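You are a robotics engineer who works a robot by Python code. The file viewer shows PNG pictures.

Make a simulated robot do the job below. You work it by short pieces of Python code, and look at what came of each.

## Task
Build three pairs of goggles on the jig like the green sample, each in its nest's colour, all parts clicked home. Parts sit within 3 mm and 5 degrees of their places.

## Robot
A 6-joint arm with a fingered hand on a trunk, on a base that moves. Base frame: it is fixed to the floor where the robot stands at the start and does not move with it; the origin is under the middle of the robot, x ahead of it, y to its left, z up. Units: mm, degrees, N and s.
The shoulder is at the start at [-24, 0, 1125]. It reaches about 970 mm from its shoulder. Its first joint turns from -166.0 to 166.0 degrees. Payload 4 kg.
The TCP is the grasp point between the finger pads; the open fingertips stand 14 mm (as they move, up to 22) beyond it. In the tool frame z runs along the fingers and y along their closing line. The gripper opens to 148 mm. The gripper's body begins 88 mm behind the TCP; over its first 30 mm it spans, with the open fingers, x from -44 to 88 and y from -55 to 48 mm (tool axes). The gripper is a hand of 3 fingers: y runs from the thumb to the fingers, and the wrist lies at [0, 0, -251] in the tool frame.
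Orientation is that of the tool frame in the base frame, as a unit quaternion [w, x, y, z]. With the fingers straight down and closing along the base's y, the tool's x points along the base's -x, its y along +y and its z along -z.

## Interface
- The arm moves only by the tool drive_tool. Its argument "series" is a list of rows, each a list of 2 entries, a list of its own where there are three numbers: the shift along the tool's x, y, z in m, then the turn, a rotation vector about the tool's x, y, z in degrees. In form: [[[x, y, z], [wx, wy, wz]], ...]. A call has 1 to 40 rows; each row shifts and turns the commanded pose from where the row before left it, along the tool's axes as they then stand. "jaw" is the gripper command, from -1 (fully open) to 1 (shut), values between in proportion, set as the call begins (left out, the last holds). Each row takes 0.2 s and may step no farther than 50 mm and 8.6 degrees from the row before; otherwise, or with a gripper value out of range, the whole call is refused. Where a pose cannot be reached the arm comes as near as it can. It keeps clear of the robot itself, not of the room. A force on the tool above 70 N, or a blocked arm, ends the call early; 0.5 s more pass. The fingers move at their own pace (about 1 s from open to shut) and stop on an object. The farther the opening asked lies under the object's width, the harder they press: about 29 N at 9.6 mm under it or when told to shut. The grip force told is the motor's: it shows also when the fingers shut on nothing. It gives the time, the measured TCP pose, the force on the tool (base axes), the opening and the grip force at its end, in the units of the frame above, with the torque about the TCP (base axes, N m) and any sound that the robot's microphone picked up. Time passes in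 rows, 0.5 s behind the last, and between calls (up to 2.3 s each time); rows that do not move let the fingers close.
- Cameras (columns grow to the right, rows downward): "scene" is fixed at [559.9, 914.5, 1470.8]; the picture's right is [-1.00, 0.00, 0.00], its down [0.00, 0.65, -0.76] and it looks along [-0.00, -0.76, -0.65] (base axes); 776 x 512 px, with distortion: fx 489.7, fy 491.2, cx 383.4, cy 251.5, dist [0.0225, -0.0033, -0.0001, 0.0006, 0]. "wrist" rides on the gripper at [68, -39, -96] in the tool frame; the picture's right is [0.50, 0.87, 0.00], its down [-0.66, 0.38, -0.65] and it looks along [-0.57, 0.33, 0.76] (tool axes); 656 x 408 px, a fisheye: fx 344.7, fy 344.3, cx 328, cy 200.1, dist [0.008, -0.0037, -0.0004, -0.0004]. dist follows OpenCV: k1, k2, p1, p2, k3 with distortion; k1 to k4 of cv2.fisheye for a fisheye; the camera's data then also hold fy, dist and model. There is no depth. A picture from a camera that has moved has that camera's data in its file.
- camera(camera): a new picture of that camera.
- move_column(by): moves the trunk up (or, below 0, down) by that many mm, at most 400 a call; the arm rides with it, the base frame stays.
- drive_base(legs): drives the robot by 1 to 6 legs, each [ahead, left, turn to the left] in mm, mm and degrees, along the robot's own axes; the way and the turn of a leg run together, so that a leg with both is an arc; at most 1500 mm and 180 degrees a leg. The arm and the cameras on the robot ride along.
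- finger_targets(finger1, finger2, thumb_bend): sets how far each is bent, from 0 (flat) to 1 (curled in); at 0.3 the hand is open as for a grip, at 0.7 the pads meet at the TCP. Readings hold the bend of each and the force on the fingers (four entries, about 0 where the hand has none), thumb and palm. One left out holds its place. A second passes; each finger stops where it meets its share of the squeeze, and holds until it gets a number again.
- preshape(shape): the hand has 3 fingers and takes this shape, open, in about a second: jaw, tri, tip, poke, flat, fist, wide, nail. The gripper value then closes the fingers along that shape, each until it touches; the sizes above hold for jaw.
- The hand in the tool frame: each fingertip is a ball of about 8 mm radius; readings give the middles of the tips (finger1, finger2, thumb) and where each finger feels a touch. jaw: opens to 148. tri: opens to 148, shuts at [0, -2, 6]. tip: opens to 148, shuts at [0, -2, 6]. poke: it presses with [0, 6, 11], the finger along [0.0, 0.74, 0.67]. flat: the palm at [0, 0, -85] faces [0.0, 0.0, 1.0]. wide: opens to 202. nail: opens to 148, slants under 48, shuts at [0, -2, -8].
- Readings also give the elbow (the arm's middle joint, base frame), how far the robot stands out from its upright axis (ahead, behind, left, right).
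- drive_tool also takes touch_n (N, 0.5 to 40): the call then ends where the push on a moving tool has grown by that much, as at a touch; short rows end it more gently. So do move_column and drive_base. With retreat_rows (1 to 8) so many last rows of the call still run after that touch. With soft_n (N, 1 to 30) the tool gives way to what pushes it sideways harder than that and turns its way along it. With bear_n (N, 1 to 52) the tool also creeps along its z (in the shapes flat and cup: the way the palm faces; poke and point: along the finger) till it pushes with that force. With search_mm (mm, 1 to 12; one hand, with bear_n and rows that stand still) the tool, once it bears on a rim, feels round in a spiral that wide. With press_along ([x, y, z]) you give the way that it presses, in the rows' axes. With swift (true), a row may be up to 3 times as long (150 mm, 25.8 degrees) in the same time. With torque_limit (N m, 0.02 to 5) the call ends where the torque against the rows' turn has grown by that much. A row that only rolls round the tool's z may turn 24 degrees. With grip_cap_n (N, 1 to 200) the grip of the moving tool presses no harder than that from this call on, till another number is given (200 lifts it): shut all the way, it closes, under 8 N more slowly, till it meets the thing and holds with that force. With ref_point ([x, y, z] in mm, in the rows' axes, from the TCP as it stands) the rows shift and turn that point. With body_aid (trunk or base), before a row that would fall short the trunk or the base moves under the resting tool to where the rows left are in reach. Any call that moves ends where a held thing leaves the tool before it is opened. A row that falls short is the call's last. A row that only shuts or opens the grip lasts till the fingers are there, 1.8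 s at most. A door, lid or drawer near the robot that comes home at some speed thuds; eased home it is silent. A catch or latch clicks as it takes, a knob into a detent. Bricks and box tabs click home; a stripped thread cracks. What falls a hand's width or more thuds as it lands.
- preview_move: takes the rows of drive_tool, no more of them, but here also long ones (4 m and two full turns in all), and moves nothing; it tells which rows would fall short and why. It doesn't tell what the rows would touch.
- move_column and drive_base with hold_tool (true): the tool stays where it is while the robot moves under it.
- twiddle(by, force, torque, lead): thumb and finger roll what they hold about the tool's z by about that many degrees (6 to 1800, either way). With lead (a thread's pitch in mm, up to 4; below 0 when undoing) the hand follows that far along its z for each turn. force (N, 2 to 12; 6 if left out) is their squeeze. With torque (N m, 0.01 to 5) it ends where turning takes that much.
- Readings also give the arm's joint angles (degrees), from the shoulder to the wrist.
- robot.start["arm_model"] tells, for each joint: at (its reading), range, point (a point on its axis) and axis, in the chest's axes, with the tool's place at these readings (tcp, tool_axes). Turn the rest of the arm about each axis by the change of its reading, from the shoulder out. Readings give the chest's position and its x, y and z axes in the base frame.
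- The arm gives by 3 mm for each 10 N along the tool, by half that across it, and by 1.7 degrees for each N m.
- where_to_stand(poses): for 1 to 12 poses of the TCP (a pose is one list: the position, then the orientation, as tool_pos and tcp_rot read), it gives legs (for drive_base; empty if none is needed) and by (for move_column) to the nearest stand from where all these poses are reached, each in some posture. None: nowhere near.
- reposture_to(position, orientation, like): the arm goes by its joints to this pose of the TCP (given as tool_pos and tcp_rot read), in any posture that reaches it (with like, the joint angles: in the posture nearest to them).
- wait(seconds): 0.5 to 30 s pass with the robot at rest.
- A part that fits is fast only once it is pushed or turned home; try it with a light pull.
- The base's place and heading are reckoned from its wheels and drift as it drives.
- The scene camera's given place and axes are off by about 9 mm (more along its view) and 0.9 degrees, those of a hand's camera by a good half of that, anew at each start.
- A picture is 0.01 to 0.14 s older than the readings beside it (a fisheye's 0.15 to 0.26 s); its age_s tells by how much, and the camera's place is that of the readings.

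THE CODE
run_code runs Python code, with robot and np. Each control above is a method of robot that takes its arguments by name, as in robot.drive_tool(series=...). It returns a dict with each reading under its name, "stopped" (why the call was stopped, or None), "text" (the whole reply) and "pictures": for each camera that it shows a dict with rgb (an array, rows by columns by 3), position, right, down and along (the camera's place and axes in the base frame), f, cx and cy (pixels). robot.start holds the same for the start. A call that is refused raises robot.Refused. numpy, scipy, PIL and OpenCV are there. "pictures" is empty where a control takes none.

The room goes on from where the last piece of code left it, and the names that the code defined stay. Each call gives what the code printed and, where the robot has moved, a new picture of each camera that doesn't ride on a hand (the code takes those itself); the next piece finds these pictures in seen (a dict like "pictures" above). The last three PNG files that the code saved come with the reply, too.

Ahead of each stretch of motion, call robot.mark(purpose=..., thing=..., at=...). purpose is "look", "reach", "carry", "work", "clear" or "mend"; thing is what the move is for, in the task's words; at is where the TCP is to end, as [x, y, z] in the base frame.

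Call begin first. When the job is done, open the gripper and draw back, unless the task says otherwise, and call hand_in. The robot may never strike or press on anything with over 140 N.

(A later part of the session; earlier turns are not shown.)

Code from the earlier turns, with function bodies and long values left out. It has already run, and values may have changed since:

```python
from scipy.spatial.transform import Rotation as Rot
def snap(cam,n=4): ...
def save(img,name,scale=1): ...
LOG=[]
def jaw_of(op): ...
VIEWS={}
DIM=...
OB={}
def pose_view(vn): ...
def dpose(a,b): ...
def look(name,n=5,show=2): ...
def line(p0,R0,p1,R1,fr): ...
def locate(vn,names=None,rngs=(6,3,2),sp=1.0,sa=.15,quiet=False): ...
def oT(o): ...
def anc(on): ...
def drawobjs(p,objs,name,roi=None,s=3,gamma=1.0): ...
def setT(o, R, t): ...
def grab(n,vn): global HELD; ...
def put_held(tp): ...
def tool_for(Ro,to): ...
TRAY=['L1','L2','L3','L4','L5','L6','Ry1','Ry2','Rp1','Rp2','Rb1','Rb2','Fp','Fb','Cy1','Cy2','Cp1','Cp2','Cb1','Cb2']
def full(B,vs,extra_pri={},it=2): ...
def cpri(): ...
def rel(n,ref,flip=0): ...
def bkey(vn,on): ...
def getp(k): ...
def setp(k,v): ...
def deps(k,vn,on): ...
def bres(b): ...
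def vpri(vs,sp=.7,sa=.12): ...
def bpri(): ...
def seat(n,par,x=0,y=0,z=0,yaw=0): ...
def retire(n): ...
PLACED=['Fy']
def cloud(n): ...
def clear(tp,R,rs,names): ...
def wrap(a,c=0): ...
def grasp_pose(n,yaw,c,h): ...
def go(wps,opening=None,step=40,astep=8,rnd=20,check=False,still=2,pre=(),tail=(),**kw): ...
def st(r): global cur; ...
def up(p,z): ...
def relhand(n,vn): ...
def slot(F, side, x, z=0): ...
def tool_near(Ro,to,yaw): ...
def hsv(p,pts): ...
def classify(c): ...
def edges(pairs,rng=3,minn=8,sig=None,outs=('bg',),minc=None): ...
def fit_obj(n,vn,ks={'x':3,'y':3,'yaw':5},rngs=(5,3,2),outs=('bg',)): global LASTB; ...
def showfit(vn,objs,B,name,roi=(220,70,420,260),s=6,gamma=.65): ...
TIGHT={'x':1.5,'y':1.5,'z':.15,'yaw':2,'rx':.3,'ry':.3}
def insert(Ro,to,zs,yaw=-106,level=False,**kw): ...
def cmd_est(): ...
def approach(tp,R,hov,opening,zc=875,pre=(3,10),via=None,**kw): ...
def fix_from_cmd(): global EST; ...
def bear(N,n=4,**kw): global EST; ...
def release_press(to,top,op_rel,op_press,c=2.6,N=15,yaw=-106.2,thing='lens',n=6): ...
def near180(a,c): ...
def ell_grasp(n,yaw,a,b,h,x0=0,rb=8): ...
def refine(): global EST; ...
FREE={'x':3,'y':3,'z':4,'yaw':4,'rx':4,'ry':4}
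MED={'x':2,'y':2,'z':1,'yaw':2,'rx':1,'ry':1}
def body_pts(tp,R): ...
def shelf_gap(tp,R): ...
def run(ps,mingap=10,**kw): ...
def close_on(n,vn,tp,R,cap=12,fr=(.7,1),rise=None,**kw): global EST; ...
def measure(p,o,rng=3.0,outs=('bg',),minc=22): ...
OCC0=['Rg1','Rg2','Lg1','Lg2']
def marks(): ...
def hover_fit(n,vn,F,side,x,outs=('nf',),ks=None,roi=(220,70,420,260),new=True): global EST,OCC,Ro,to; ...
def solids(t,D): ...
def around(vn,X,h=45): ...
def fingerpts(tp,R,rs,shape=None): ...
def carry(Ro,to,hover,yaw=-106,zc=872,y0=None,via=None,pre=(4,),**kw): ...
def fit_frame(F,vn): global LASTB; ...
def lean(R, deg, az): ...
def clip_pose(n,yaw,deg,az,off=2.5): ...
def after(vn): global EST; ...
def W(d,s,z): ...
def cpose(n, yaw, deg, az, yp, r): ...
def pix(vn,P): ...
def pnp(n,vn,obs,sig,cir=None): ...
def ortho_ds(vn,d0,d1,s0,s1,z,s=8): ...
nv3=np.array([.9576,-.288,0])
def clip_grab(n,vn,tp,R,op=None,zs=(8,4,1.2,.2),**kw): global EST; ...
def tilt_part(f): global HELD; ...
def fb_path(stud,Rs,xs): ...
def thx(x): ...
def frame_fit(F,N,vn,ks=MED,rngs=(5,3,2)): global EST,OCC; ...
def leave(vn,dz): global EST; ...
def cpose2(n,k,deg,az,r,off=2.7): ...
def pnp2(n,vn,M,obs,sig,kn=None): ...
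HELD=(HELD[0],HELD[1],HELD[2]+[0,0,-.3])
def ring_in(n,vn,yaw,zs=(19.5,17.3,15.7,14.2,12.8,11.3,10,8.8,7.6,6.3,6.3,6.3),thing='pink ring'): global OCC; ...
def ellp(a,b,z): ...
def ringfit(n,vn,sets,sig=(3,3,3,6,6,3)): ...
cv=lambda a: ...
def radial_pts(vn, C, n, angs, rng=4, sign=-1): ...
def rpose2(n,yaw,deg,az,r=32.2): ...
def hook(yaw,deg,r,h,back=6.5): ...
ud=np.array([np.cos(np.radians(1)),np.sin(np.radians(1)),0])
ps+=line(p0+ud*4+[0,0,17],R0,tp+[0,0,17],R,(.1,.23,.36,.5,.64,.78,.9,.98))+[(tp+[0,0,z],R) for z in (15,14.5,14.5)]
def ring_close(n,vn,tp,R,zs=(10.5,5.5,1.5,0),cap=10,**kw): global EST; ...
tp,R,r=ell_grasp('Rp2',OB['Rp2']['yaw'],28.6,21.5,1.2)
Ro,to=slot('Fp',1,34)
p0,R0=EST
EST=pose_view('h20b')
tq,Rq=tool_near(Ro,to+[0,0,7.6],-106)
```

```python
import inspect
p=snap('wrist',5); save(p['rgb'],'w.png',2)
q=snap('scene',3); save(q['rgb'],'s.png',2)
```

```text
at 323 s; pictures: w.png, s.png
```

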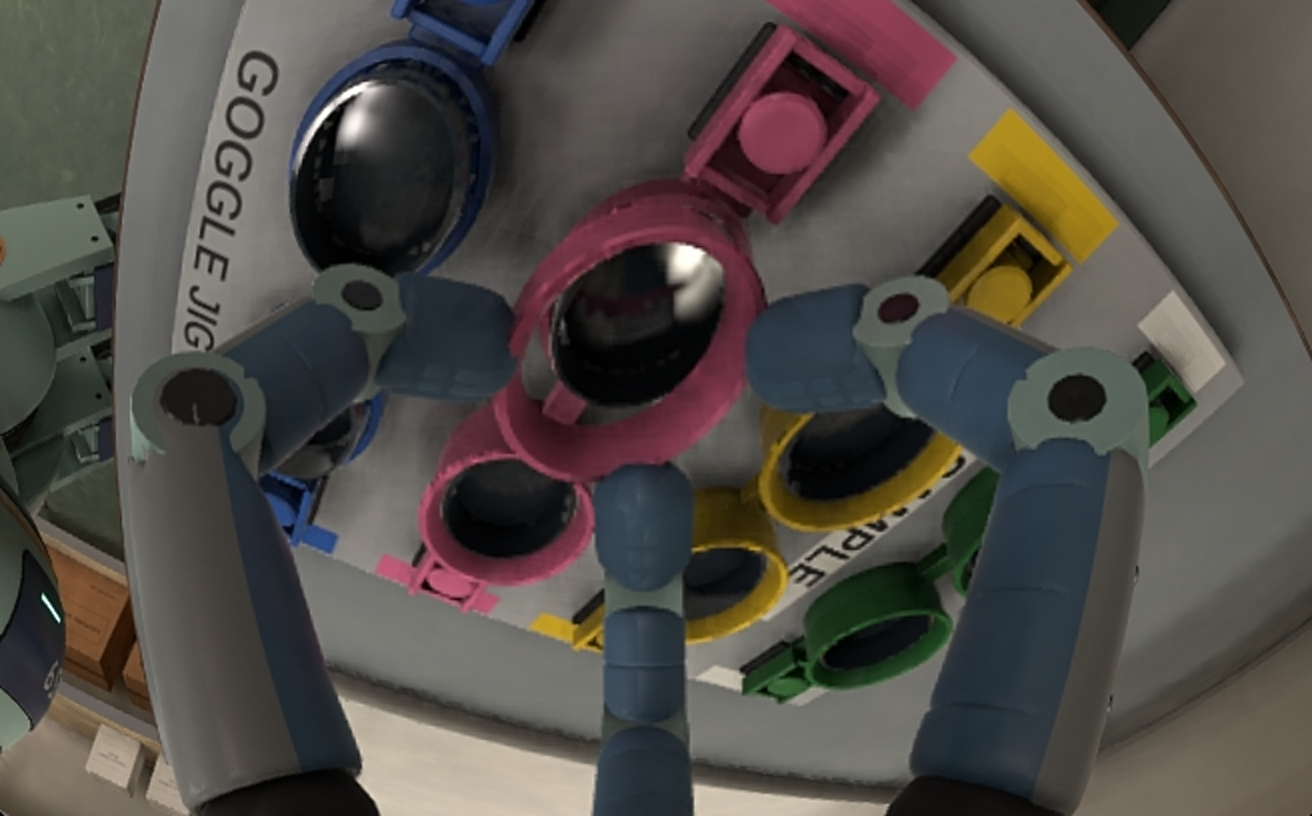

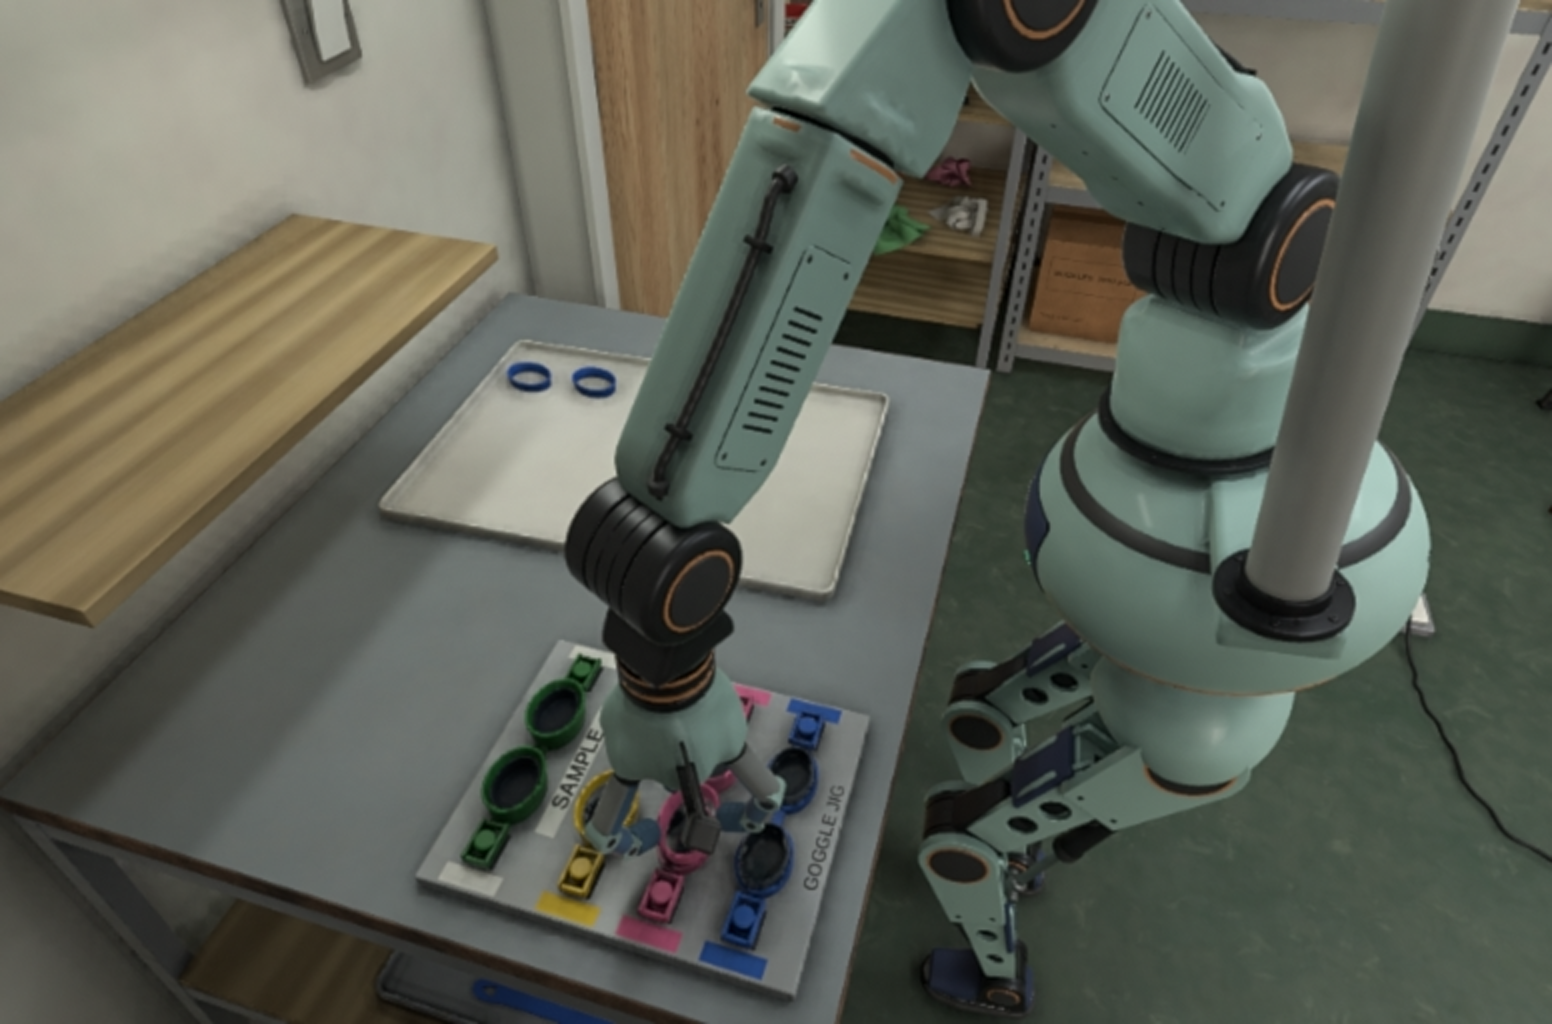

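```python
print(HELD)
n='Rp2'
nb=[m for m in PLACED if m not in ('L2',)]
def pose_t(th,z,dx=0,dy=0,ty=0):
    Rr=Ro@Rot.from_euler('xy',[th,ty],degrees=True).as_matrix()
    return tool_near(Rr,to+Ro@np.array([dx,dy,z]),-106)
rs=[30.7,18.7,32.8]
for th in (0,3,5,7,10):
    for z in (12,10,8.6,7.6):
        tp,Rp=pose_t(th,z)
        print(th,z,np.round(np.degrees(np.arccos(-Rp[2,2])),1),clear(tp,Rp,rs,nb))
print(Ro)
```

```text
('Rp2', array([[-0.99812299,  0.02283539,  0.05682461],
       [ 0.03253689,  0.98382504,  0.17615233],
       [-0.05188296,  0.17767058, -0.98272139]]), array([ 8.54113921, -9.21341332,  4.82161232]))
0 12 10.7 [(11.2, 'Ry1'), (6.6, 'Rp1'), (0.1, 'L6')]
0 10 10.7 [(10.4, 'Ry1'), (5.4, 'Rp1'), (-1.9, 'L6')]
0 8.6 10.7 [(9.8, 'Ry1'), (4.4, 'Rp1'), (-3.2, 'L6')]
0 7.6 10.7 [(8.9, 'Fp'), (3.8, 'Rp1'), (-4.2, 'L6')]
3 12 7.8 [(9.9, 'Ry1'), (6.5, 'Rp1'), (2.4, 'L6')]
3 10 7.8 [(9.1, 'Ry1'), (5.1, 'Rp1'), (0.5, 'L6')]
3 8.6 7.8 [(8.6, 'Ry1'), (4.3, 'Rp1'), (-0.9, 'L6')]
3 7.6 7.8 [(8.1, 'Fp'), (3.7, 'Rp1'), (-1.8, 'L6')]
5 12 6.0 [(9.1, 'Ry1'), (6.3, 'Rp1'), (4.0, 'L6')]
5 10 6.0 [(8.3, 'Ry1'), (5.0, 'Rp1'), (2.0, 'L6')]
5 8.6 6.0 [(7.9, 'Ry1'), (4.2, 'Rp1'), (0.7, 'L6')]
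5 7.6 6.0 [(7.5, 'Fp'), (3.7, 'Rp1'), (-0.3, 'L6')]
7 12 4.4 [(8.3, 'Ry1'), (6.2, 'Rp1'), (5.4, 'L6')]
7 10 4.4 [(7.6, 'Ry1'), (5.0, 'Rp1'), (3.6, 'L6')]
7 8.6 4.4 [(7.1, 'Ry1'), (4.2, 'Rp1'), (2.2, 'L6')]
7 7.6 4.4 [(6.8, 'Ry1'), (3.8, 'Rp1'), (1.3, 'L6')]
10 12 3.0 [(7.1, 'Ry1'), (6.0, 'Rp1'), (7.4, 'Fp')]
10 10 3.0 [(6.4, 'Ry1'), (4.9, 'Rp1'), (5.5, 'Fp')]
10 8.6 3.0 [(5.9, 'Ry1'), (4.3, 'Rp1'), (4.2, 'Fp')]
10 7.6 3.0 [(5.6, 'Ry1'), (3.5, 'Fp'), (3.2, 'Fp')]
[[ 0.28453543 -0.95866553  0.        ]
 [ 0.95866553  0.28453543  0.        ]
 [ 0.          0.          1.        ]]
at 323 s; pictures: none, as the robot has not moved
```

```python
for r in LOG:
    if r.get('shape')=='nail':
        T=np.array(r['fingertips']); 
        print(r['time'],r['opening'],np.round(np.hypot(T[:,0],T[:,1]),1),T[:,2],r['bend'],r['finger forces'],r.get('heard'),r['wrist_force'], r['tool_pos'][2])
```

```text
8.8
164.9 21.0 [19.9 18.9 16.8] [-7.5 -8.2 -9. ] [0.7, 0.7, 0.58] [4.9, 6.0, 0.1, 0.0, 4.8, 0.0] snap [1.5, -0.4, 5.7] 818.1
172.1 29.4 [23.3 22.6 22.7] [-8.1 -8.5 -8.4] [0.67, 0.67, 0.55] [0.0, 0.0, 0.0, 0.0, 0.1, 0.1] None [0.6, -0.7, -1.0] 824.1
173.5 29.4 [23.3 22.6 22.7] [-8.1 -8.5 -8.4] [0.67, 0.67, 0.55] [0.1, 0.1, 0.0, 0.1, 0.1, 0.0] None [-0.6, -1.0, -0.8] 808.8
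176.1 15.1 [19.3 18.6 10.2] [-7.2 -7.7 -7.6] [0.7, 0.7, 0.62] [5.9, 5.5, 0.1, 0.0, 3.4, 0.0] None [-0.3, 0.7, 2.7] 808.6
181.2 14.5 [19.3 19.  10.2] [-7.2 -7.8 -7.6] [0.7, 0.7, 0.62] [5.3, 4.9, 0.0, 0.0, 1.4, 0.0] None [-0.3, 0.2, 0.6] 831.7
183.7 15.0 [18.8 19.  10.2] [-9.4 -7.8 -7.6] [0.7, 0.7, 0.62] [5.8, 5.9, 0.0, 0.1, 1.0, 0.0] None [-0.3, 0.1, 2.3] 821.2
184.9 15.2 [18.8 19.  10.2] [-9.4 -7.8 -7.6] [0.7, 0.7, 0.62] [6.8, 7.0, 0.1, 0.1, 2.3, 0.0] snap [-0.8, 0.7, 6.6] 819.9
186.0 26.9 [21.5 22.6 20.9] [-8.5 -7.6 -8.1] [0.68, 0.67, 0.56] [0.0, 0.1, 0.0, 0.0, 0.1, 0.0] None [0.7, 0.7, -0.3] 838.4
189.4 14.9 [15.6 14.5 15.6] [-8.4 -7.4 -8.2] [0.71, 0.71, 0.59] [0.0, 0.1, 0.0, 0.1, 0.1, 0.0] None [0.8, -0.6, 0.4] 822.3
190.8 15.1 [15.6 14.5 15.6] [-8.4 -7.4 -8.2] [0.71, 0.72, 0.6] [0.2, 0.6, 0.1, 0.1, 1.2, 0.0] None [0.2, 0.3, 2.2] 811.1
193.0 14.9 [15.6 15.8 15.6] [-8.4 -8.4 -8.2] [0.71, 0.71, 0.6] [0.0, 0.5, 0.0, 0.1, 0.4, 0.0] None [-0.9, 0.2, 1.0] 812.4
194.8 35.3 [26.1 26.  25. ] [-8.2 -7.9 -7.8] [0.65, 0.65, 0.54] [0.0, 0.0, 0.0, 0.1, 0.0, 0.0] None [1.2, -0.3, 0.3] 816.7
195.8 35.3 [26.1 26.  25. ] [-8.2 -7.9 -7.8] [0.65, 0.65, 0.54] [0.0, 0.0, 0.1, 0.1, 0.1, 0.0] None [0.2, 0.3, -0.5] 806.1
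198.0 23.5 [20.5 17.7 18.5] [-7.9 -7.5 -8.9] [0.69, 0.7, 0.57] [4.8, 4.5, 0.0, 0.0, 3.8, 0.0] None [-0.3, -0.2, 3.3] 805.9
202.2 23.3 [20.  17.4 18.5] [-8.9 -9.  -8.9] [0.7, 0.71, 0.57] [3.1, 3.1, 0.0, 0.0, 1.5, 0.0] None [-0.9, 1.3, -0.1] 827.3
204.8 23.5 [20.  17.4 18.5] [-8.9 -9.  -8.9] [0.7, 0.7, 0.57] [4.1, 3.7, 0.0, 0.0, 4.0, 0.1] snap [-0.8, 0.4, 2.9] 816.7
205.8 28.4 [21.5 21.7 23.1] [-8.6 -8.8 -8.5] [0.68, 0.68, 0.55] [0.1, 0.0, 0.0, 0.0, 0.0, 0.1] None [0.4, -0.3, -0.8] 833.0
210.9 12.9 [15.1 13.7 15.2] [-8.3 -7.9 -8.6] [0.72, 0.72, 0.6] [0.1, 0.1, 0.0, 0.0, 0.1, 0.2] None [0.2, 0.9, 0.1] 822.1
212.1 12.9 [15.1 13.7 15.2] [-8.3 -7.9 -8.6] [0.72, 0.72, 0.6] [0.2, 0.0, 0.1, 0.1, 0.1, 0.1] None [0.1, 0.9, 0.6] 807.9
213.5 2.0 [8.8 6.9 8.5] [-8.8 -9.7 -9.2] [0.74, 0.75, 0.63] [3.4, 2.9, 0.0, 0.0, 2.5, 0.1] None [0.2, 1.0, 2.4] 807.9
217.4 1.6 [8.8 7.4 8.5] [-8.8 -9.  -9.2] [0.74, 0.75, 0.63] [4.7, 3.8, 0.0, 0.0, 4.3, 0.0] None [0.9, 0.8, 2.2] 808.9
218.4 10.3 [12.3 12.5 13. ] [-7.9 -8.2 -9.1] [0.72, 0.73, 0.61] [0.0, 0.0, 0.0, 0.0, 0.0, 0.0] None [0.1, -0.4, 0.1] 820.4
220.1 48.5 [32.6 32.3 31.8] [-7.9 -8.  -7.9] [0.61, 0.61, 0.5] [0.0, 0.1, 0.0, 0.0, 0.1, 0.0] None [0.8, 0.5, 0.4] 820.6
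221.2 48.1 [32.6 32.3 31.8] [-7.9 -8.  -7.9] [0.61, 0.61, 0.5] [0.0, 0.0, 0.0, 0.0, 0.4, 0.1] None [-0.4, 0.5, 1.1] 804.5
222.3 41.8 [29.1 28.5 28.6] [-9.1 -8.7 -9.5] [0.63, 0.64, 0.51] [7.1, 6.0, 0.0, 0.1, 7.0, 0.1] None [0.7, -0.1, 1.8] 802.2
227.0 40.4 [27.8 27.  30.7] [-7.7 -7.9 -8.2] [0.63, 0.64, 0.51] [6.2, 4.5, 0.1, 0.0, 7.5, 0.0] None [0.6, -0.4, 0.1] 821.6
228.1 40.4 [27.8 27.  30.7] [-7.7 -7.9 -8.2] [0.63, 0.64, 0.51] [6.1, 4.5, 0.1, 0.1, 7.4, 0.1] None [0.2, 0.2, 0.2] 815.3
229.8 40.5 [27.4 28.5 30.7] [-8.2 -8.  -8.2] [0.64, 0.64, 0.51] [7.1, 5.8, 0.0, 0.0, 8.1, 0.0] None [0.0, -1.0, 0.2] 815.2
231.6 41.0 [27.1 28.5 30.7] [-8.6 -8.  -8.2] [0.64, 0.64, 0.51] [7.9, 5.8, 0.1, 0.1, 10.8, 0.0] None [0.2, 0.4, 2.2] 811.1
236.1 47.7 [31.5 30.8 32.2] [-8.2 -8.  -8.2] [0.61, 0.61, 0.49] [0.1, 0.0, 0.1, 0.1, 0.0, 0.1] None [-0.1, 0.4, 0.5] 825.7
237.4 47.7 [31.5 30.8 32.2] [-8.2 -8.  -8.2] [0.61, 0.61, 0.49] [0.0, 0.0, 0.0, 0.0, 0.0, 0.0] None [-0.2, -0.1, 0.3] 812.5
238.8 33.7 [23.3 24.1 26.3] [-8.  -8.3 -8.6] [0.67, 0.66, 0.53] [7.3, 8.3, 0.1, 0.0, 7.6, 0.1] None [-0.4, 0.1, -0.6] 812.5
242.7 33.5 [23.3 24.1 25.4] [-8.3 -8.3 -8.2] [0.67, 0.66, 0.53] [6.4, 9.1, 0.0, 0.0, 8.3, 0.0] None [0.4, -0.2, -0.5] 835.6
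245.3 33.9 [23.3 24.4 26.9] [-8.3 -7.7 -8.7] [0.67, 0.66, 0.52] [6.6, 10.2, 0.0, 0.1, 10.4, 0.0] snap [-0.8, -1.3, 8.8] 821.2
250.2 41.2 [28.7 28.7 28.7] [-8.2 -7.6 -7.8] [0.63, 0.63, 0.51] [0.1, 0.0, 0.0, 0.1, 0.0, 0.1] None [-0.1, 0.6, 0.4] 824.1
251.1 41.2 [28.7 28.7 28.7] [-8.2 -7.6 -7.8] [0.63, 0.63, 0.51] [0.0, 0.0, 0.0, 0.1, 0.1, 0.0] None [-0.5, 0.8, -0.6] 813.8
252.1 33.9 [25.4 25.  25.2] [-10.   -8.5 -10. ] [0.66, 0.66, 0.54] [7.1, 8.9, 0.0, 0.0, 6.5, 0.1] None [0.4, 0.8, 0.3] 813.3
257.4 33.8 [25.1 25.  25.2] [ -8.4  -8.5 -10. ] [0.66, 0.66, 0.54] [7.0, 7.7, 0.0, 0.0, 6.4, 0.0] None [0.3, 0.1, -0.5] 839.0
260.0 33.7 [25.2 23.9 25.2] [ -8.1  -7.9 -10. ] [0.66, 0.66, 0.54] [8.9, 8.4, 0.0, 0.1, 8.3, 0.0] snap [0.2, -2.0, 6.2] 822.0
264.5 40.7 [28.3 29.2 26.9] [-8.1 -7.8 -9.2] [0.63, 0.63, 0.52] [0.0, 0.0, 0.1, 0.0, 0.0, 0.0] None [-0.8, 0.3, 0.3] 818.7
265.8 32.1 [22.6 21.7 24.1] [-8.6 -9.  -8.5] [0.68, 0.68, 0.54] [0.1, 0.0, 0.0, 0.1, 0.0, 0.1] None [-1.0, 1.3, -0.3] 805.1
267.6 24.9 [19.1 20.2 19.6] [-9.2 -8.2 -9.7] [0.7, 0.69, 0.57] [3.6, 3.5, 0.0, 0.0, 2.4, 0.0] None [-0.1, 1.2, 3.0] 803.7
271.5 24.1 [18.6 20.2 18.7] [-8.3 -8.2 -9. ] [0.7, 0.7, 0.57] [4.1, 4.1, 0.0, 0.0, 1.1, 0.0] None [0.3, 0.4, 0.1] 828.5
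274.1 25.2 [18.6 20.2 19.2] [ -8.3  -8.2 -10. ] [0.7, 0.7, 0.57] [4.5, 4.3, 0.1, 0.1, 5.2, 0.0] snap [-0.7, -0.3, 6.0] 816.7
277.6 29.9 [22.9 22.2 23.7] [-8.2 -8.5 -8.4] [0.67, 0.67, 0.55] [0.0, 0.0, 0.1, 0.0, 0.0, 0.0] None [0.9, 0.1, -0.7] 818.3
278.7 29.9 [22.9 22.2 23.7] [-8.2 -8.5 -8.4] [0.67, 0.67, 0.55] [0.0, 0.1, 0.0, 0.0, 0.0, 0.0] None [0.3, -0.2, -0.2] 806.2
280.3 23.3 [20.2 18.5 19.9] [-8.4 -9.6 -8.7] [0.69, 0.7, 0.57] [4.6, 3.9, 0.1, 0.1, 3.8, 0.1] None [0.0, -0.1, 4.2] 806.1
285.0 22.6 [20.2 17.4 18.5] [-8.4 -9.1 -9.3] [0.69, 0.71, 0.57] [2.6, 0.5, 0.0, 0.0, 2.6, 0.0] None [0.2, 0.3, 0.2] 828.9
287.7 22.4 [20.2 17.4 18.5] [-8.4 -9.1 -9.3] [0.69, 0.71, 0.57] [5.4, 2.3, 0.0, 0.0, 6.6, 0.0] snap [1.3, 0.2, 5.1] 819.6
288.7 29.8 [23.6 22.9 23. ] [-8.1 -8.7 -7.9] [0.66, 0.67, 0.55] [0.0, 0.0, 0.0, 0.0, 0.1, 0.1] None [-0.1, 0.4, 0.1] 834.8
292.6 53.9 [35.9 36.  35.9] [-4.  -4.3 -4.2] [0.57, 0.57, 0.47] [0.0, 0.1, 0.0, 0.0, 0.0, 0.1] None [-0.2, -0.3, 0.0] 823.7
293.8 53.9 [35.9 36.  35.9] [-4.  -4.3 -4.2] [0.57, 0.57, 0.47] [0.0, 0.1, 0.0, 0.0, 0.1, 0.0] None [0.5, -0.3, 0.8] 812.9
294.9 45.1 [29.4 27.  32.5] [-8.7 -8.5 -5.8] [0.63, 0.64, 0.43] [3.7, 2.7, 0.0, 0.0, 2.3, 0.0] None [-0.7, 0.4, 1.8] 812.9
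296.0 44.5 [28.  26.4 30.6] [-8.2 -8.1 -6.7] [0.63, 0.64, 0.51] [9.8, 7.5, 0.0, 0.0, 6.2, 0.0] None [0.1, 0.2, -0.8] 825.9
299.3 40.6 [28.  26.  30.6] [-8.2 -8.9 -6.7] [0.63, 0.65, 0.51] [12.1, 9.6, 0.1, 0.0, 5.1, 0.0] None [0.0, -0.4, 0.4] 843.5
302.0 41.3 [28.7 26.7 30.9] [ -9.7 -10.2  -6.6] [0.63, 0.65, 0.44] [12.9, 11.1, 0.0, 0.0, 3.7, 0.0] None [1.0, -0.1, 1.9] 832.9
304.3 41.9 [28.7 25.4 30.6] [ -9.7 -10.3  -6.9] [0.63, 0.65, 0.51] [14.1, 11.7, 0.0, 0.0, 5.4, 0.1] None [-0.9, -1.1, 6.8] 831.0
305.7 41.9 [29.1 25.8 30.6] [-9.9 -9.1 -6.9] [0.64, 0.65, 0.51] [14.5, 10.9, 0.1, 0.1, 5.5, 0.1] snap [-0.6, 0.1, 7.0] 828.2
309.8 48.0 [31.7 31.3 32. ] [-8.4 -7.8 -7.9] [0.61, 0.61, 0.5] [0.1, 0.1, 0.0, 0.0, 0.0, 0.0] None [0.2, -0.3, 0.0] 826.4
311.1 48.0 [31.7 31.3 32. ] [-8.4 -7.8 -7.9] [0.61, 0.61, 0.5] [0.0, 0.0, 0.1, 0.1, 0.0, 0.0] None [-0.3, -0.5, -0.4] 809.3
313.2 48.1 [31.7 31.3 32. ] [-8.4 -7.8 -7.9] [0.61, 0.61, 0.5] [0.0, 0.0, 0.1, 0.0, 0.1, 0.0] None [-0.1, 0.8, -1.2] 811.7
315.9 53.6 [36.2 34.9 36.2] [-4.1 -5.1 -3.9] [0.57, 0.58, 0.48] [0.1, 0.1, 0.0, 0.0, 0.1, 0.1] None [0.8, -0.7, 0.2] 825.5
317.2 53.6 [36.2 34.9 36.2] [-4.1 -5.1 -3.9] [0.57, 0.58, 0.48] [0.0, 0.0, 0.0, 0.0, 0.0, 0.0] None [0.6, -0.2, 0.0] 811.6
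318.7 43.9 [32.8 20.9 33.7] [-7.5 -8.6 -6.2] [0.6, 0.68, 0.44] [1.7, 1.3, 0.0, 0.0, 2.4, 0.1] None [-1.0, -0.1, 0.4] 811.6
322.9 41.5 [30.7 18.7 32.8] [ -8.5 -10.2  -7.5] [0.62, 0.7, 0.5] [7.7, 7.0, 0.0, 0.0, 9.8, 0.1] None [-0.1, -0.3, -1.3] 842.0
at 323 s; pictures: none, as the robot has not moved
```

```python
print(TIGHT,MED,FREE)
hover_fit('Rp2','h20c','Fp',1,34,outs=('bg','dark'),ks={**MED,'rx':5,'ry':5,'z':2})
print(EST[0], VIEWS['h20b']['aim'][0], dpose(pose_view('h20b'),pose_view('h20c')))
```

```text
{'x': 1.5, 'y': 1.5, 'z': 0.15, 'yaw': 2, 'rx': 0.3, 'ry': 0.3} {'x': 2, 'y': 2, 'z': 1, 'yaw': 2, 'rx': 1, 'ry': 1} {'x': 3, 'y': 3, 'z': 4, 'yaw': 4, 'rx': 4, 'ry': 4}
   cam-aim ([0.31, -0.09, 1.37], [0.12, 0.22, -0.03])
   locate h20c [('Ny', 19), ('Np', 10), ('Nb', 17), ('Ty', 26), ('Tp', 22), ('Fg', 26), ('Rg2', 27), ('Ry1', 23), ('Ry2', 23), ('Rp1', 20)] 0.48 [-0.29  0.08 -1.41 -0.14 -0.22  0.03] est-aim ([0.02, -0.01, -0.05], [-0.02, 0.0, -0.0])
   frame [18] [-0.07, 0.15, -0.04]
   fit Rp2 50 0.45 {'x': (-0.0, 0.07), 'y': (-0.05, 0.22), 'z': (-0.04, 0.27), 'yaw': (-0.37, 0.66), 'rx': (0.32, 0.4), 'ry': (-0.06, 0.38)}
   in hand Rp2 [ 8.49 -9.2   4.87] [-9.93 -3.03  1.49]
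   rel Rp2 [ 2.01  6.14 22.83] [-10.14  -3.27   3.75]
[610.09664338 524.39516715 839.87883436] [610.0407084  524.39960755 839.95080425] ([-0.02, 0.01, 0.05], [0.02, -0.0, 0.0])
at 323 s; pictures: a.png
```

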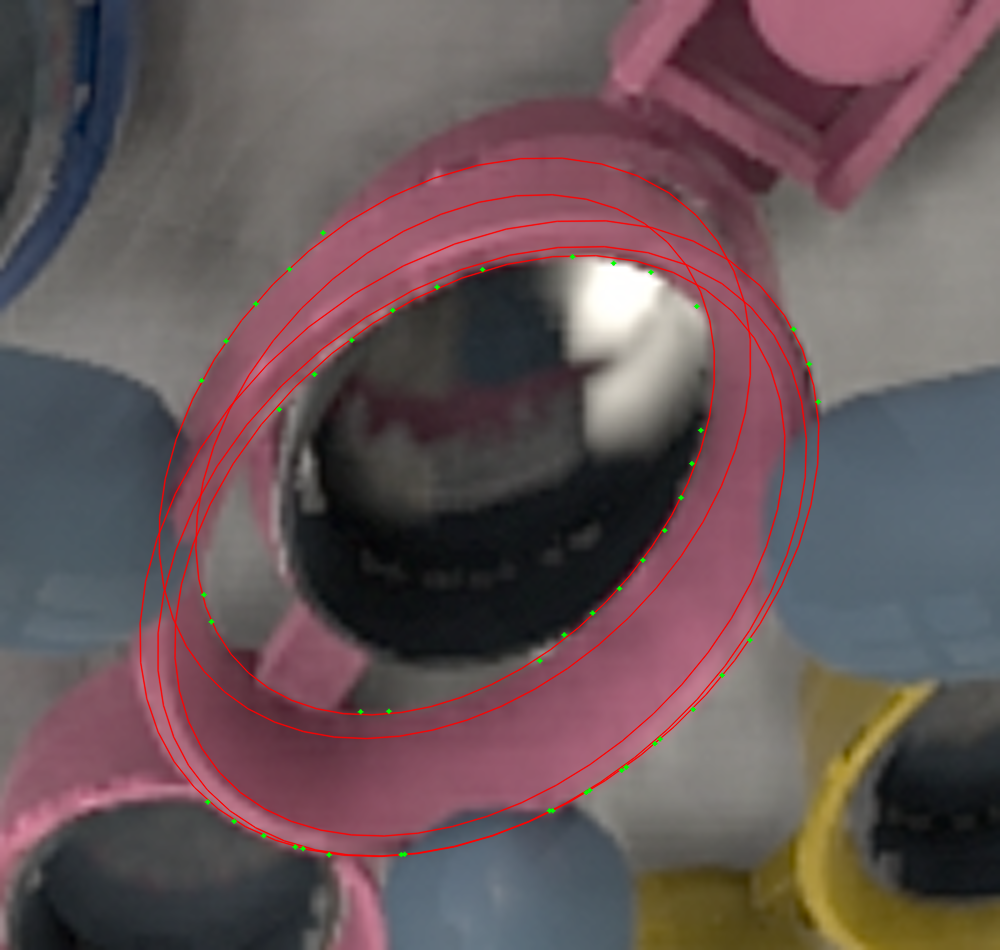

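```python
tp,Rp=pose_t(3,18)
robot.mark(purpose='carry',thing='pink ring',at=list(pose_t(4,7.6)[0]))
p0,R0=EST
run(line(p0,R0,tp,Rp,[.25,.6,.88,1,1,1]))
hover_fit('Rp2','h20d','Fp',1,34,outs=('bg','dark'),ks={**MED,'rx':2,'ry':2})
print(cur['finger forces'],cur['touch'])
```

```text
time: 324.2 | tool_pos: [614.3, 520.7, 835.5] | wrist_force: [0.2, -0.1, -0.7] | opening: 42.0 | finger_force: 9.6 | fingertips: [[26.6, 15.3, -8.5], [-15.8, 10.0, -10.2], [-0.3, -32.5, -5.8]] | joint angles: [-55.6, 40.4, 0.0, 105.2, -24.7, 25.6, 78.2]
   EXTRA {'mean force': [-0.26, 0.14, -0.04], 'touch': [[24.7, 9.3, -1.6], [-13.5, 4.7, -4.2], [0.9, -28.1, -7.2]]}
   reading-aim ([0.25, 0.48, -0.13], [-0.19, -0.34, -0.22])
   cam-aim ([2.0, -0.72, 1.92], [-0.17, -0.17, -0.04])
   locate h20d [('Ny', 20), ('Np', 10), ('Nb', 16), ('Ty', 31), ('Tp', 15), ('Fg', 23), ('Rg2', 25), ('Ry1', 23), ('Ry2', 21), ('Rp1', 26)] 0.53 [-1.29  0.38 -1.67 -0.13 -0.21 -0.19] est-aim ([0.71, -0.34, 0.24], [-0.3, -0.38, -0.23])
   frame [23] [-0.2, 0.2, -0.04]
   fit Rp2 51 0.49 {'x': (0.5, 0.1), 'y': (-0.48, 0.19), 'z': (-1.12, 0.26), 'yaw': (1.55, 0.59), 'rx': (0.79, 0.28), 'ry': (-0.68, 0.33)}
   in hand Rp2 [ 8.12 -8.72  6.04] [-9.22 -3.5   3.13]
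   rel Rp2 [-0.3  -1.53 17.02] [-1.77 -0.86  1.33]
[7.9, 6.8, 0.0, 0.1, 9.7, 0.0] [[24.7, 9.3, -1.6], [-13.5, 4.7, -4.2], [0.9, -28.1, -7.2]]
at 324 s; pictures: scene, a.png
```

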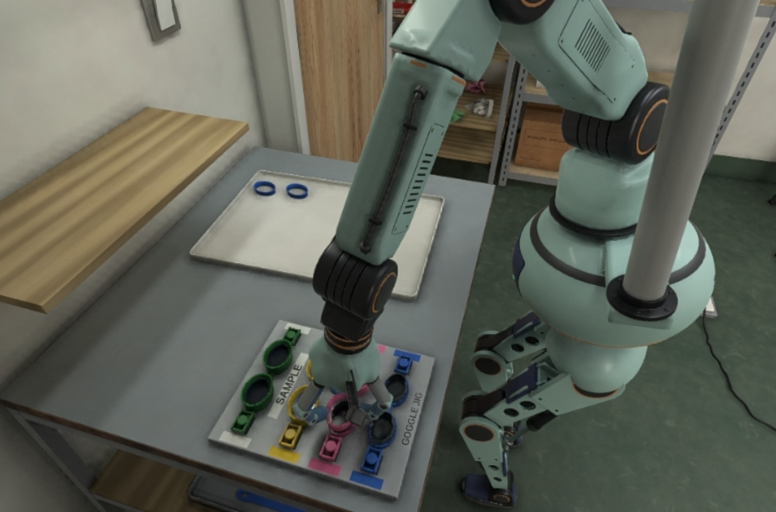

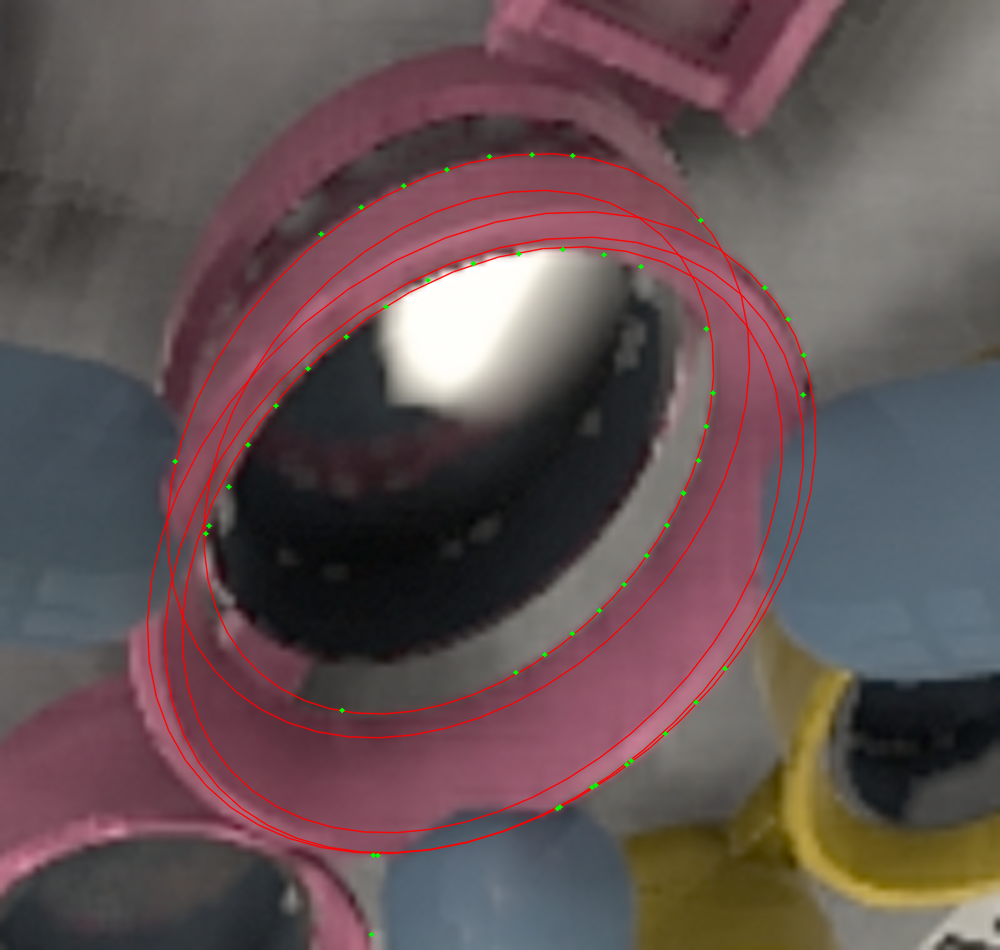

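```python
import cv2
from PIL import Image
def crop(vn,roi=(230,80,410,250),s=5):
    a=VIEWS[vn]['rgb'].astype(np.float32)[roi[1]:roi[3],roi[0]:roi[2]]
    return cv2.resize(a,None,fx=s,fy=s,interpolation=cv2.INTER_CUBIC)
A=crop('h20c');B=crop('h20d')
g=lambda a:np.clip((a-20)*1.6,0,255).astype(np.uint8)
Image.fromarray(np.hstack([g(A),g(B)])).save('c.png')
D=np.clip(128+(B-A)*3,0,255).astype(np.uint8); Image.fromarray(D).save('d.png')
```

```text
at 324 s; pictures: c.png, d.png
```

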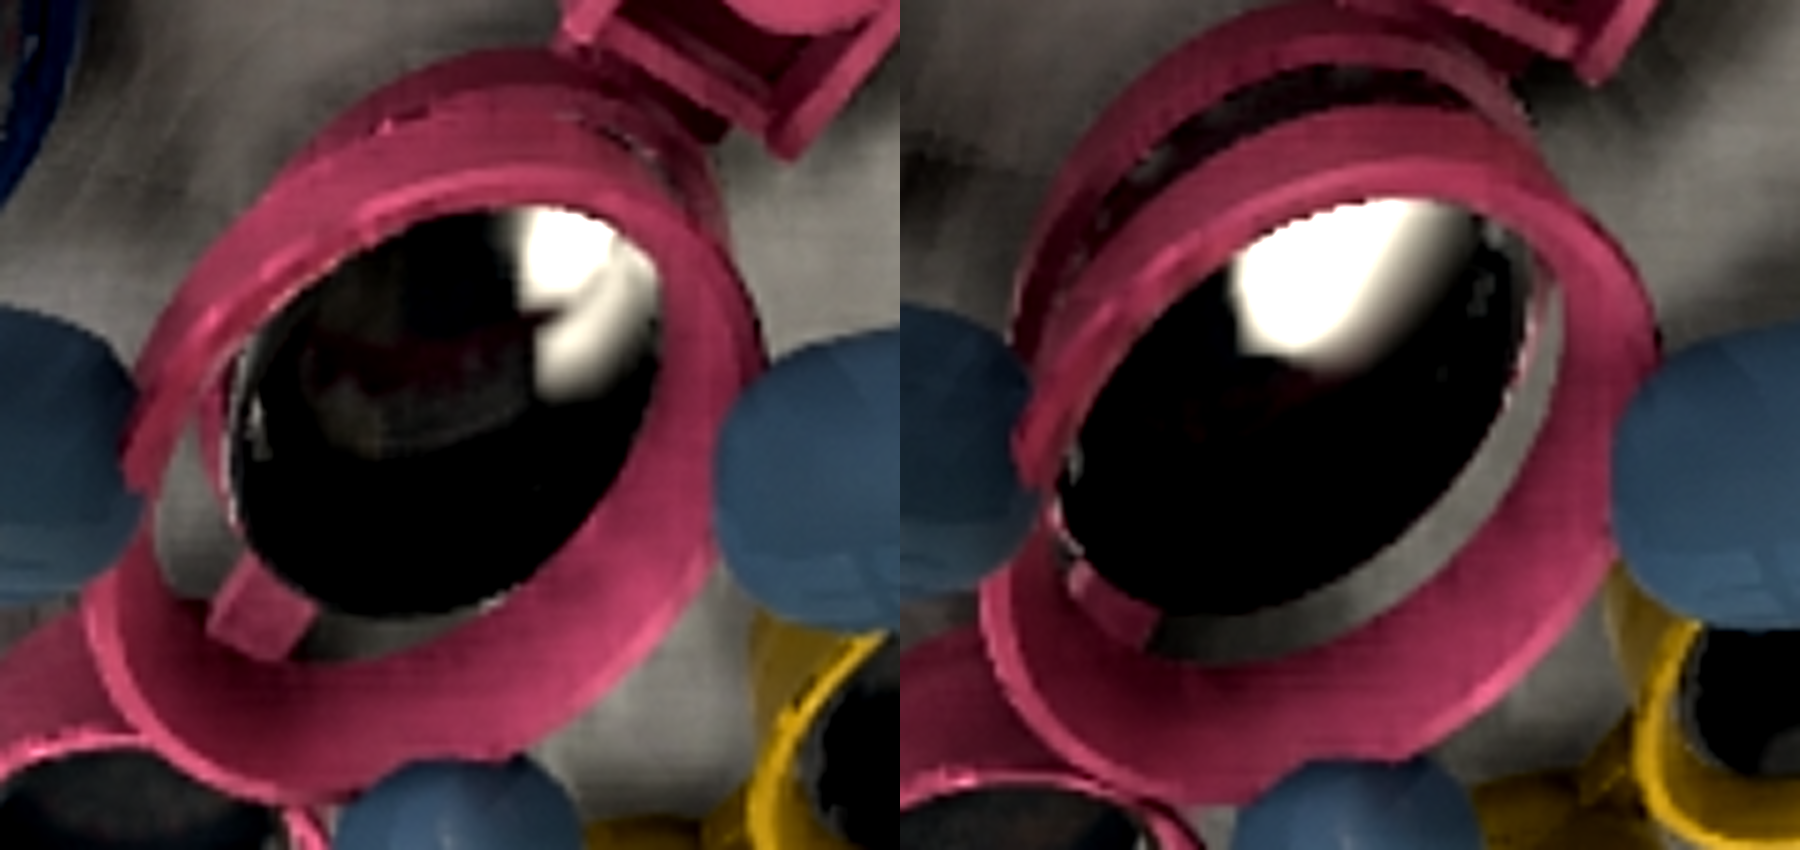

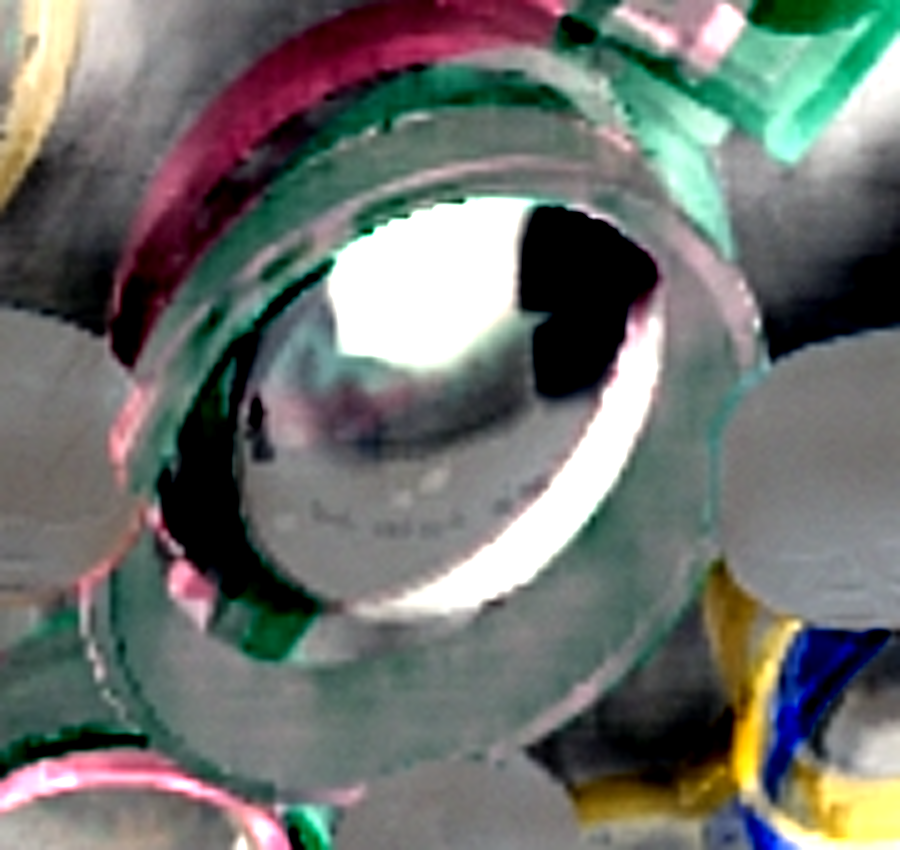

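```python
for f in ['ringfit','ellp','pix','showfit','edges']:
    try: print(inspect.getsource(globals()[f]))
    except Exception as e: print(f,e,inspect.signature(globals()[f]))
B=crop('h20d',(230,80,410,250),7)
im=g(B).copy()
for x in range(240,410,10):
    X=int((x-230+.5)*7); cv2.line(im,(X,0),(X,8),(255,255,0),1); cv2.putText(im,str(x),(X-14,22),0,.45,(255,255,0),1)
for y in range(90,250,10):
    Y=int((y-80+.5)*7); cv2.line(im,(0,Y),(8,Y),(255,255,0),1); cv2.putText(im,str(y),(10,Y+4),0,.45,(255,255,0),1)
Image.fromarray(im).save('c.png')
```

```text
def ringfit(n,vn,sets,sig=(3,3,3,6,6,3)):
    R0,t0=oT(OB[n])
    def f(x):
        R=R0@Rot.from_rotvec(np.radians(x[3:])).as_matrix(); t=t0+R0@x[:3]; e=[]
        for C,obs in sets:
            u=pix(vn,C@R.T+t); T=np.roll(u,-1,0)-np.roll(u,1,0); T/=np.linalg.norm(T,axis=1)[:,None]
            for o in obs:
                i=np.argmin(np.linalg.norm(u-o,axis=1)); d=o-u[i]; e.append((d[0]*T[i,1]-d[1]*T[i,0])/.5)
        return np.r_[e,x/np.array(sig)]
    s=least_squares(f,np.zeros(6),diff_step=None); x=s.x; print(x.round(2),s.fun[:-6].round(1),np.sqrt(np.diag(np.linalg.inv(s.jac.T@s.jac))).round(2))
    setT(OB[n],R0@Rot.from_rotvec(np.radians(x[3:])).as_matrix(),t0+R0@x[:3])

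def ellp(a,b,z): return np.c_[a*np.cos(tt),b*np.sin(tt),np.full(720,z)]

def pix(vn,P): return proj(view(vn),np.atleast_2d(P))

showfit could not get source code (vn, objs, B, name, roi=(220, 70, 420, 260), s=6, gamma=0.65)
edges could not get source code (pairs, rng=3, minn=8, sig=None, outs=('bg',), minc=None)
at 324 s; pictures: c.png
```

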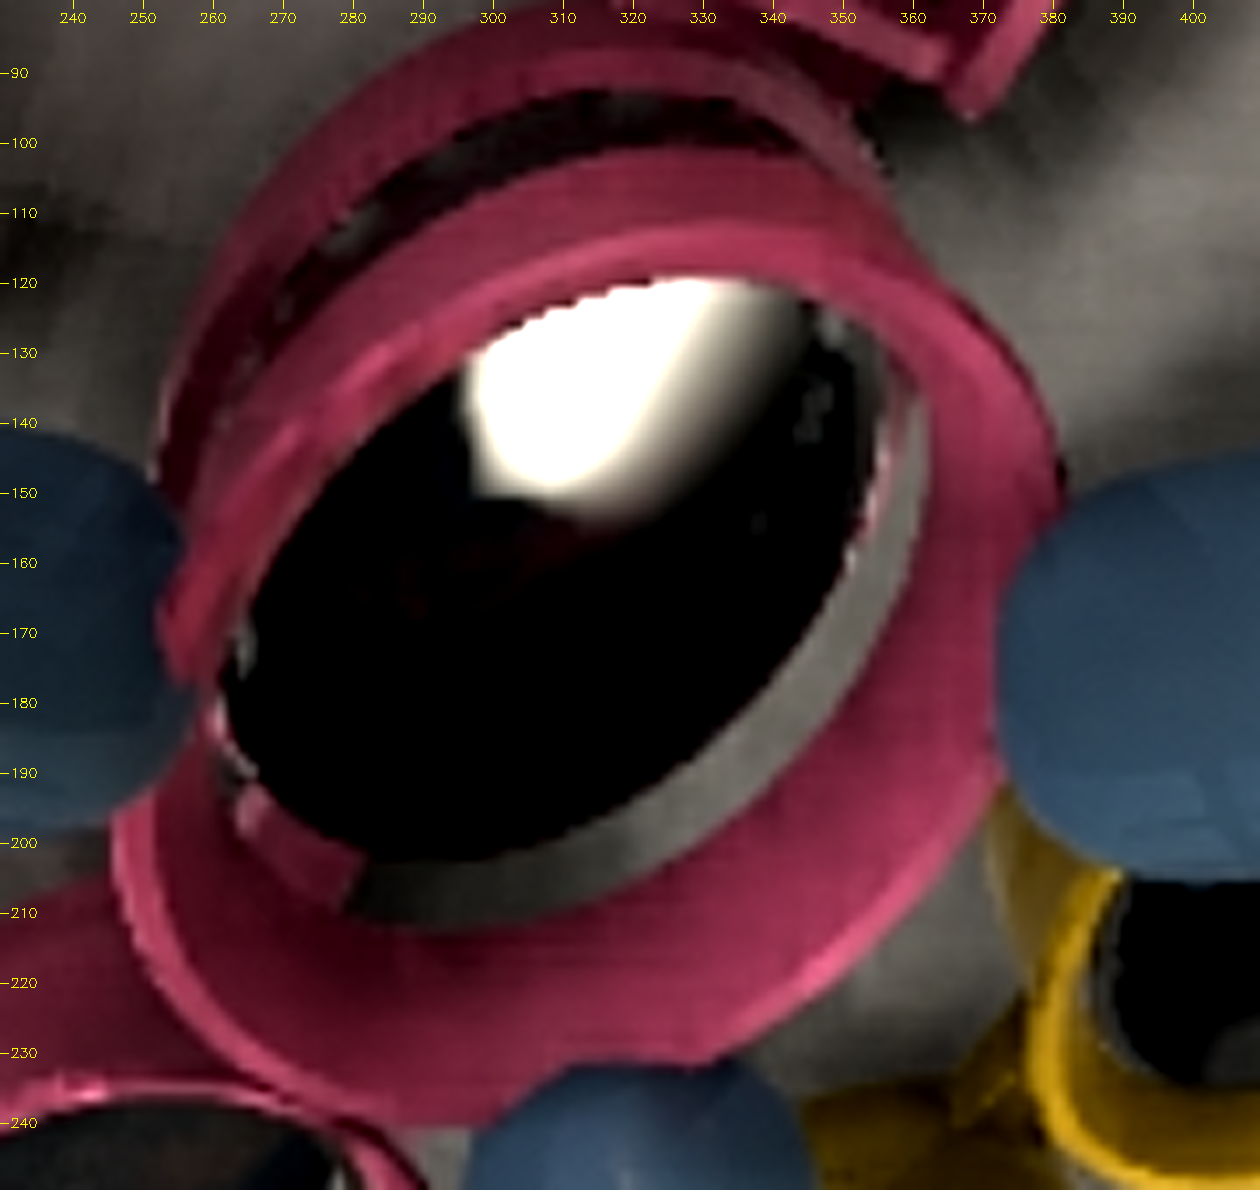

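```python
D=DIM['ring']
cv=lambda L:[np.array([230+X/7-.5,80+Y/7-.5]) for X,Y in L]
sets=[(ellp(D['a1'],D['b1'],D['h']),cv([(111,830),(113,880),(133,945),(175,1015),(240,1075),(300,1112),(420,1130),(760,1035),(850,970),(930,880),(1060,470),(1035,380),(990,325),(940,285)])),
(ellp(D['a1']-D['w1'],D['b1']-D['w1'],D['h']),cv([(690,278),(600,292),(500,333),(400,400),(320,478),(260,575),(800,290)])),
(ellp(D['a0']-D['w0'],D['b0']-D['w0'],0),cv([(930,440),(918,550),(880,650),(800,755),(700,845),(600,902),(480,930),(380,922)])),
(ellp(D['a0'],D['b0'],0),cv([(700,145),(600,153),(500,188),(400,247),(300,335),(240,410)]))]
import copy
bak=copy.deepcopy(OB['Rp2']); HELDb=HELD
ringfit('Rp2','h20d',sets); grab('Rp2','h20d'); rel('Rp2',(Ro,to))
showfit('h20d',['Rp2','L2'],[],'a.png',roi=(220,70,420,260),s=5)
```

```text
[ 0.55 -0.12 -0.74  2.52 -1.36 -5.05] [-0.8 -1.6 -1.1 -0.3  0.2 -0.9  1.5  1.3  0.9  2.6  1.6 -0.9 -0.1  0.2
 -0.4 -1.5 -1.2 -0.2  1.1  4.7  1.9 -0.  -1.1 -2.1 -0.8 -1.  -1.3 -0.2
  0.6 -0.9 -1.2 -0.5  0.1  0.3  0.1] [0.17 0.13 0.26 0.31 0.31 0.57]
   in hand Rp2 [ 7.52 -8.93  6.72] [-6.31 -5.53 -1.71]
   rel Rp2 [-0.86 -1.39 16.3 ] [ 0.9  -2.26 -3.71]
at 324 s; pictures: a.png
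```

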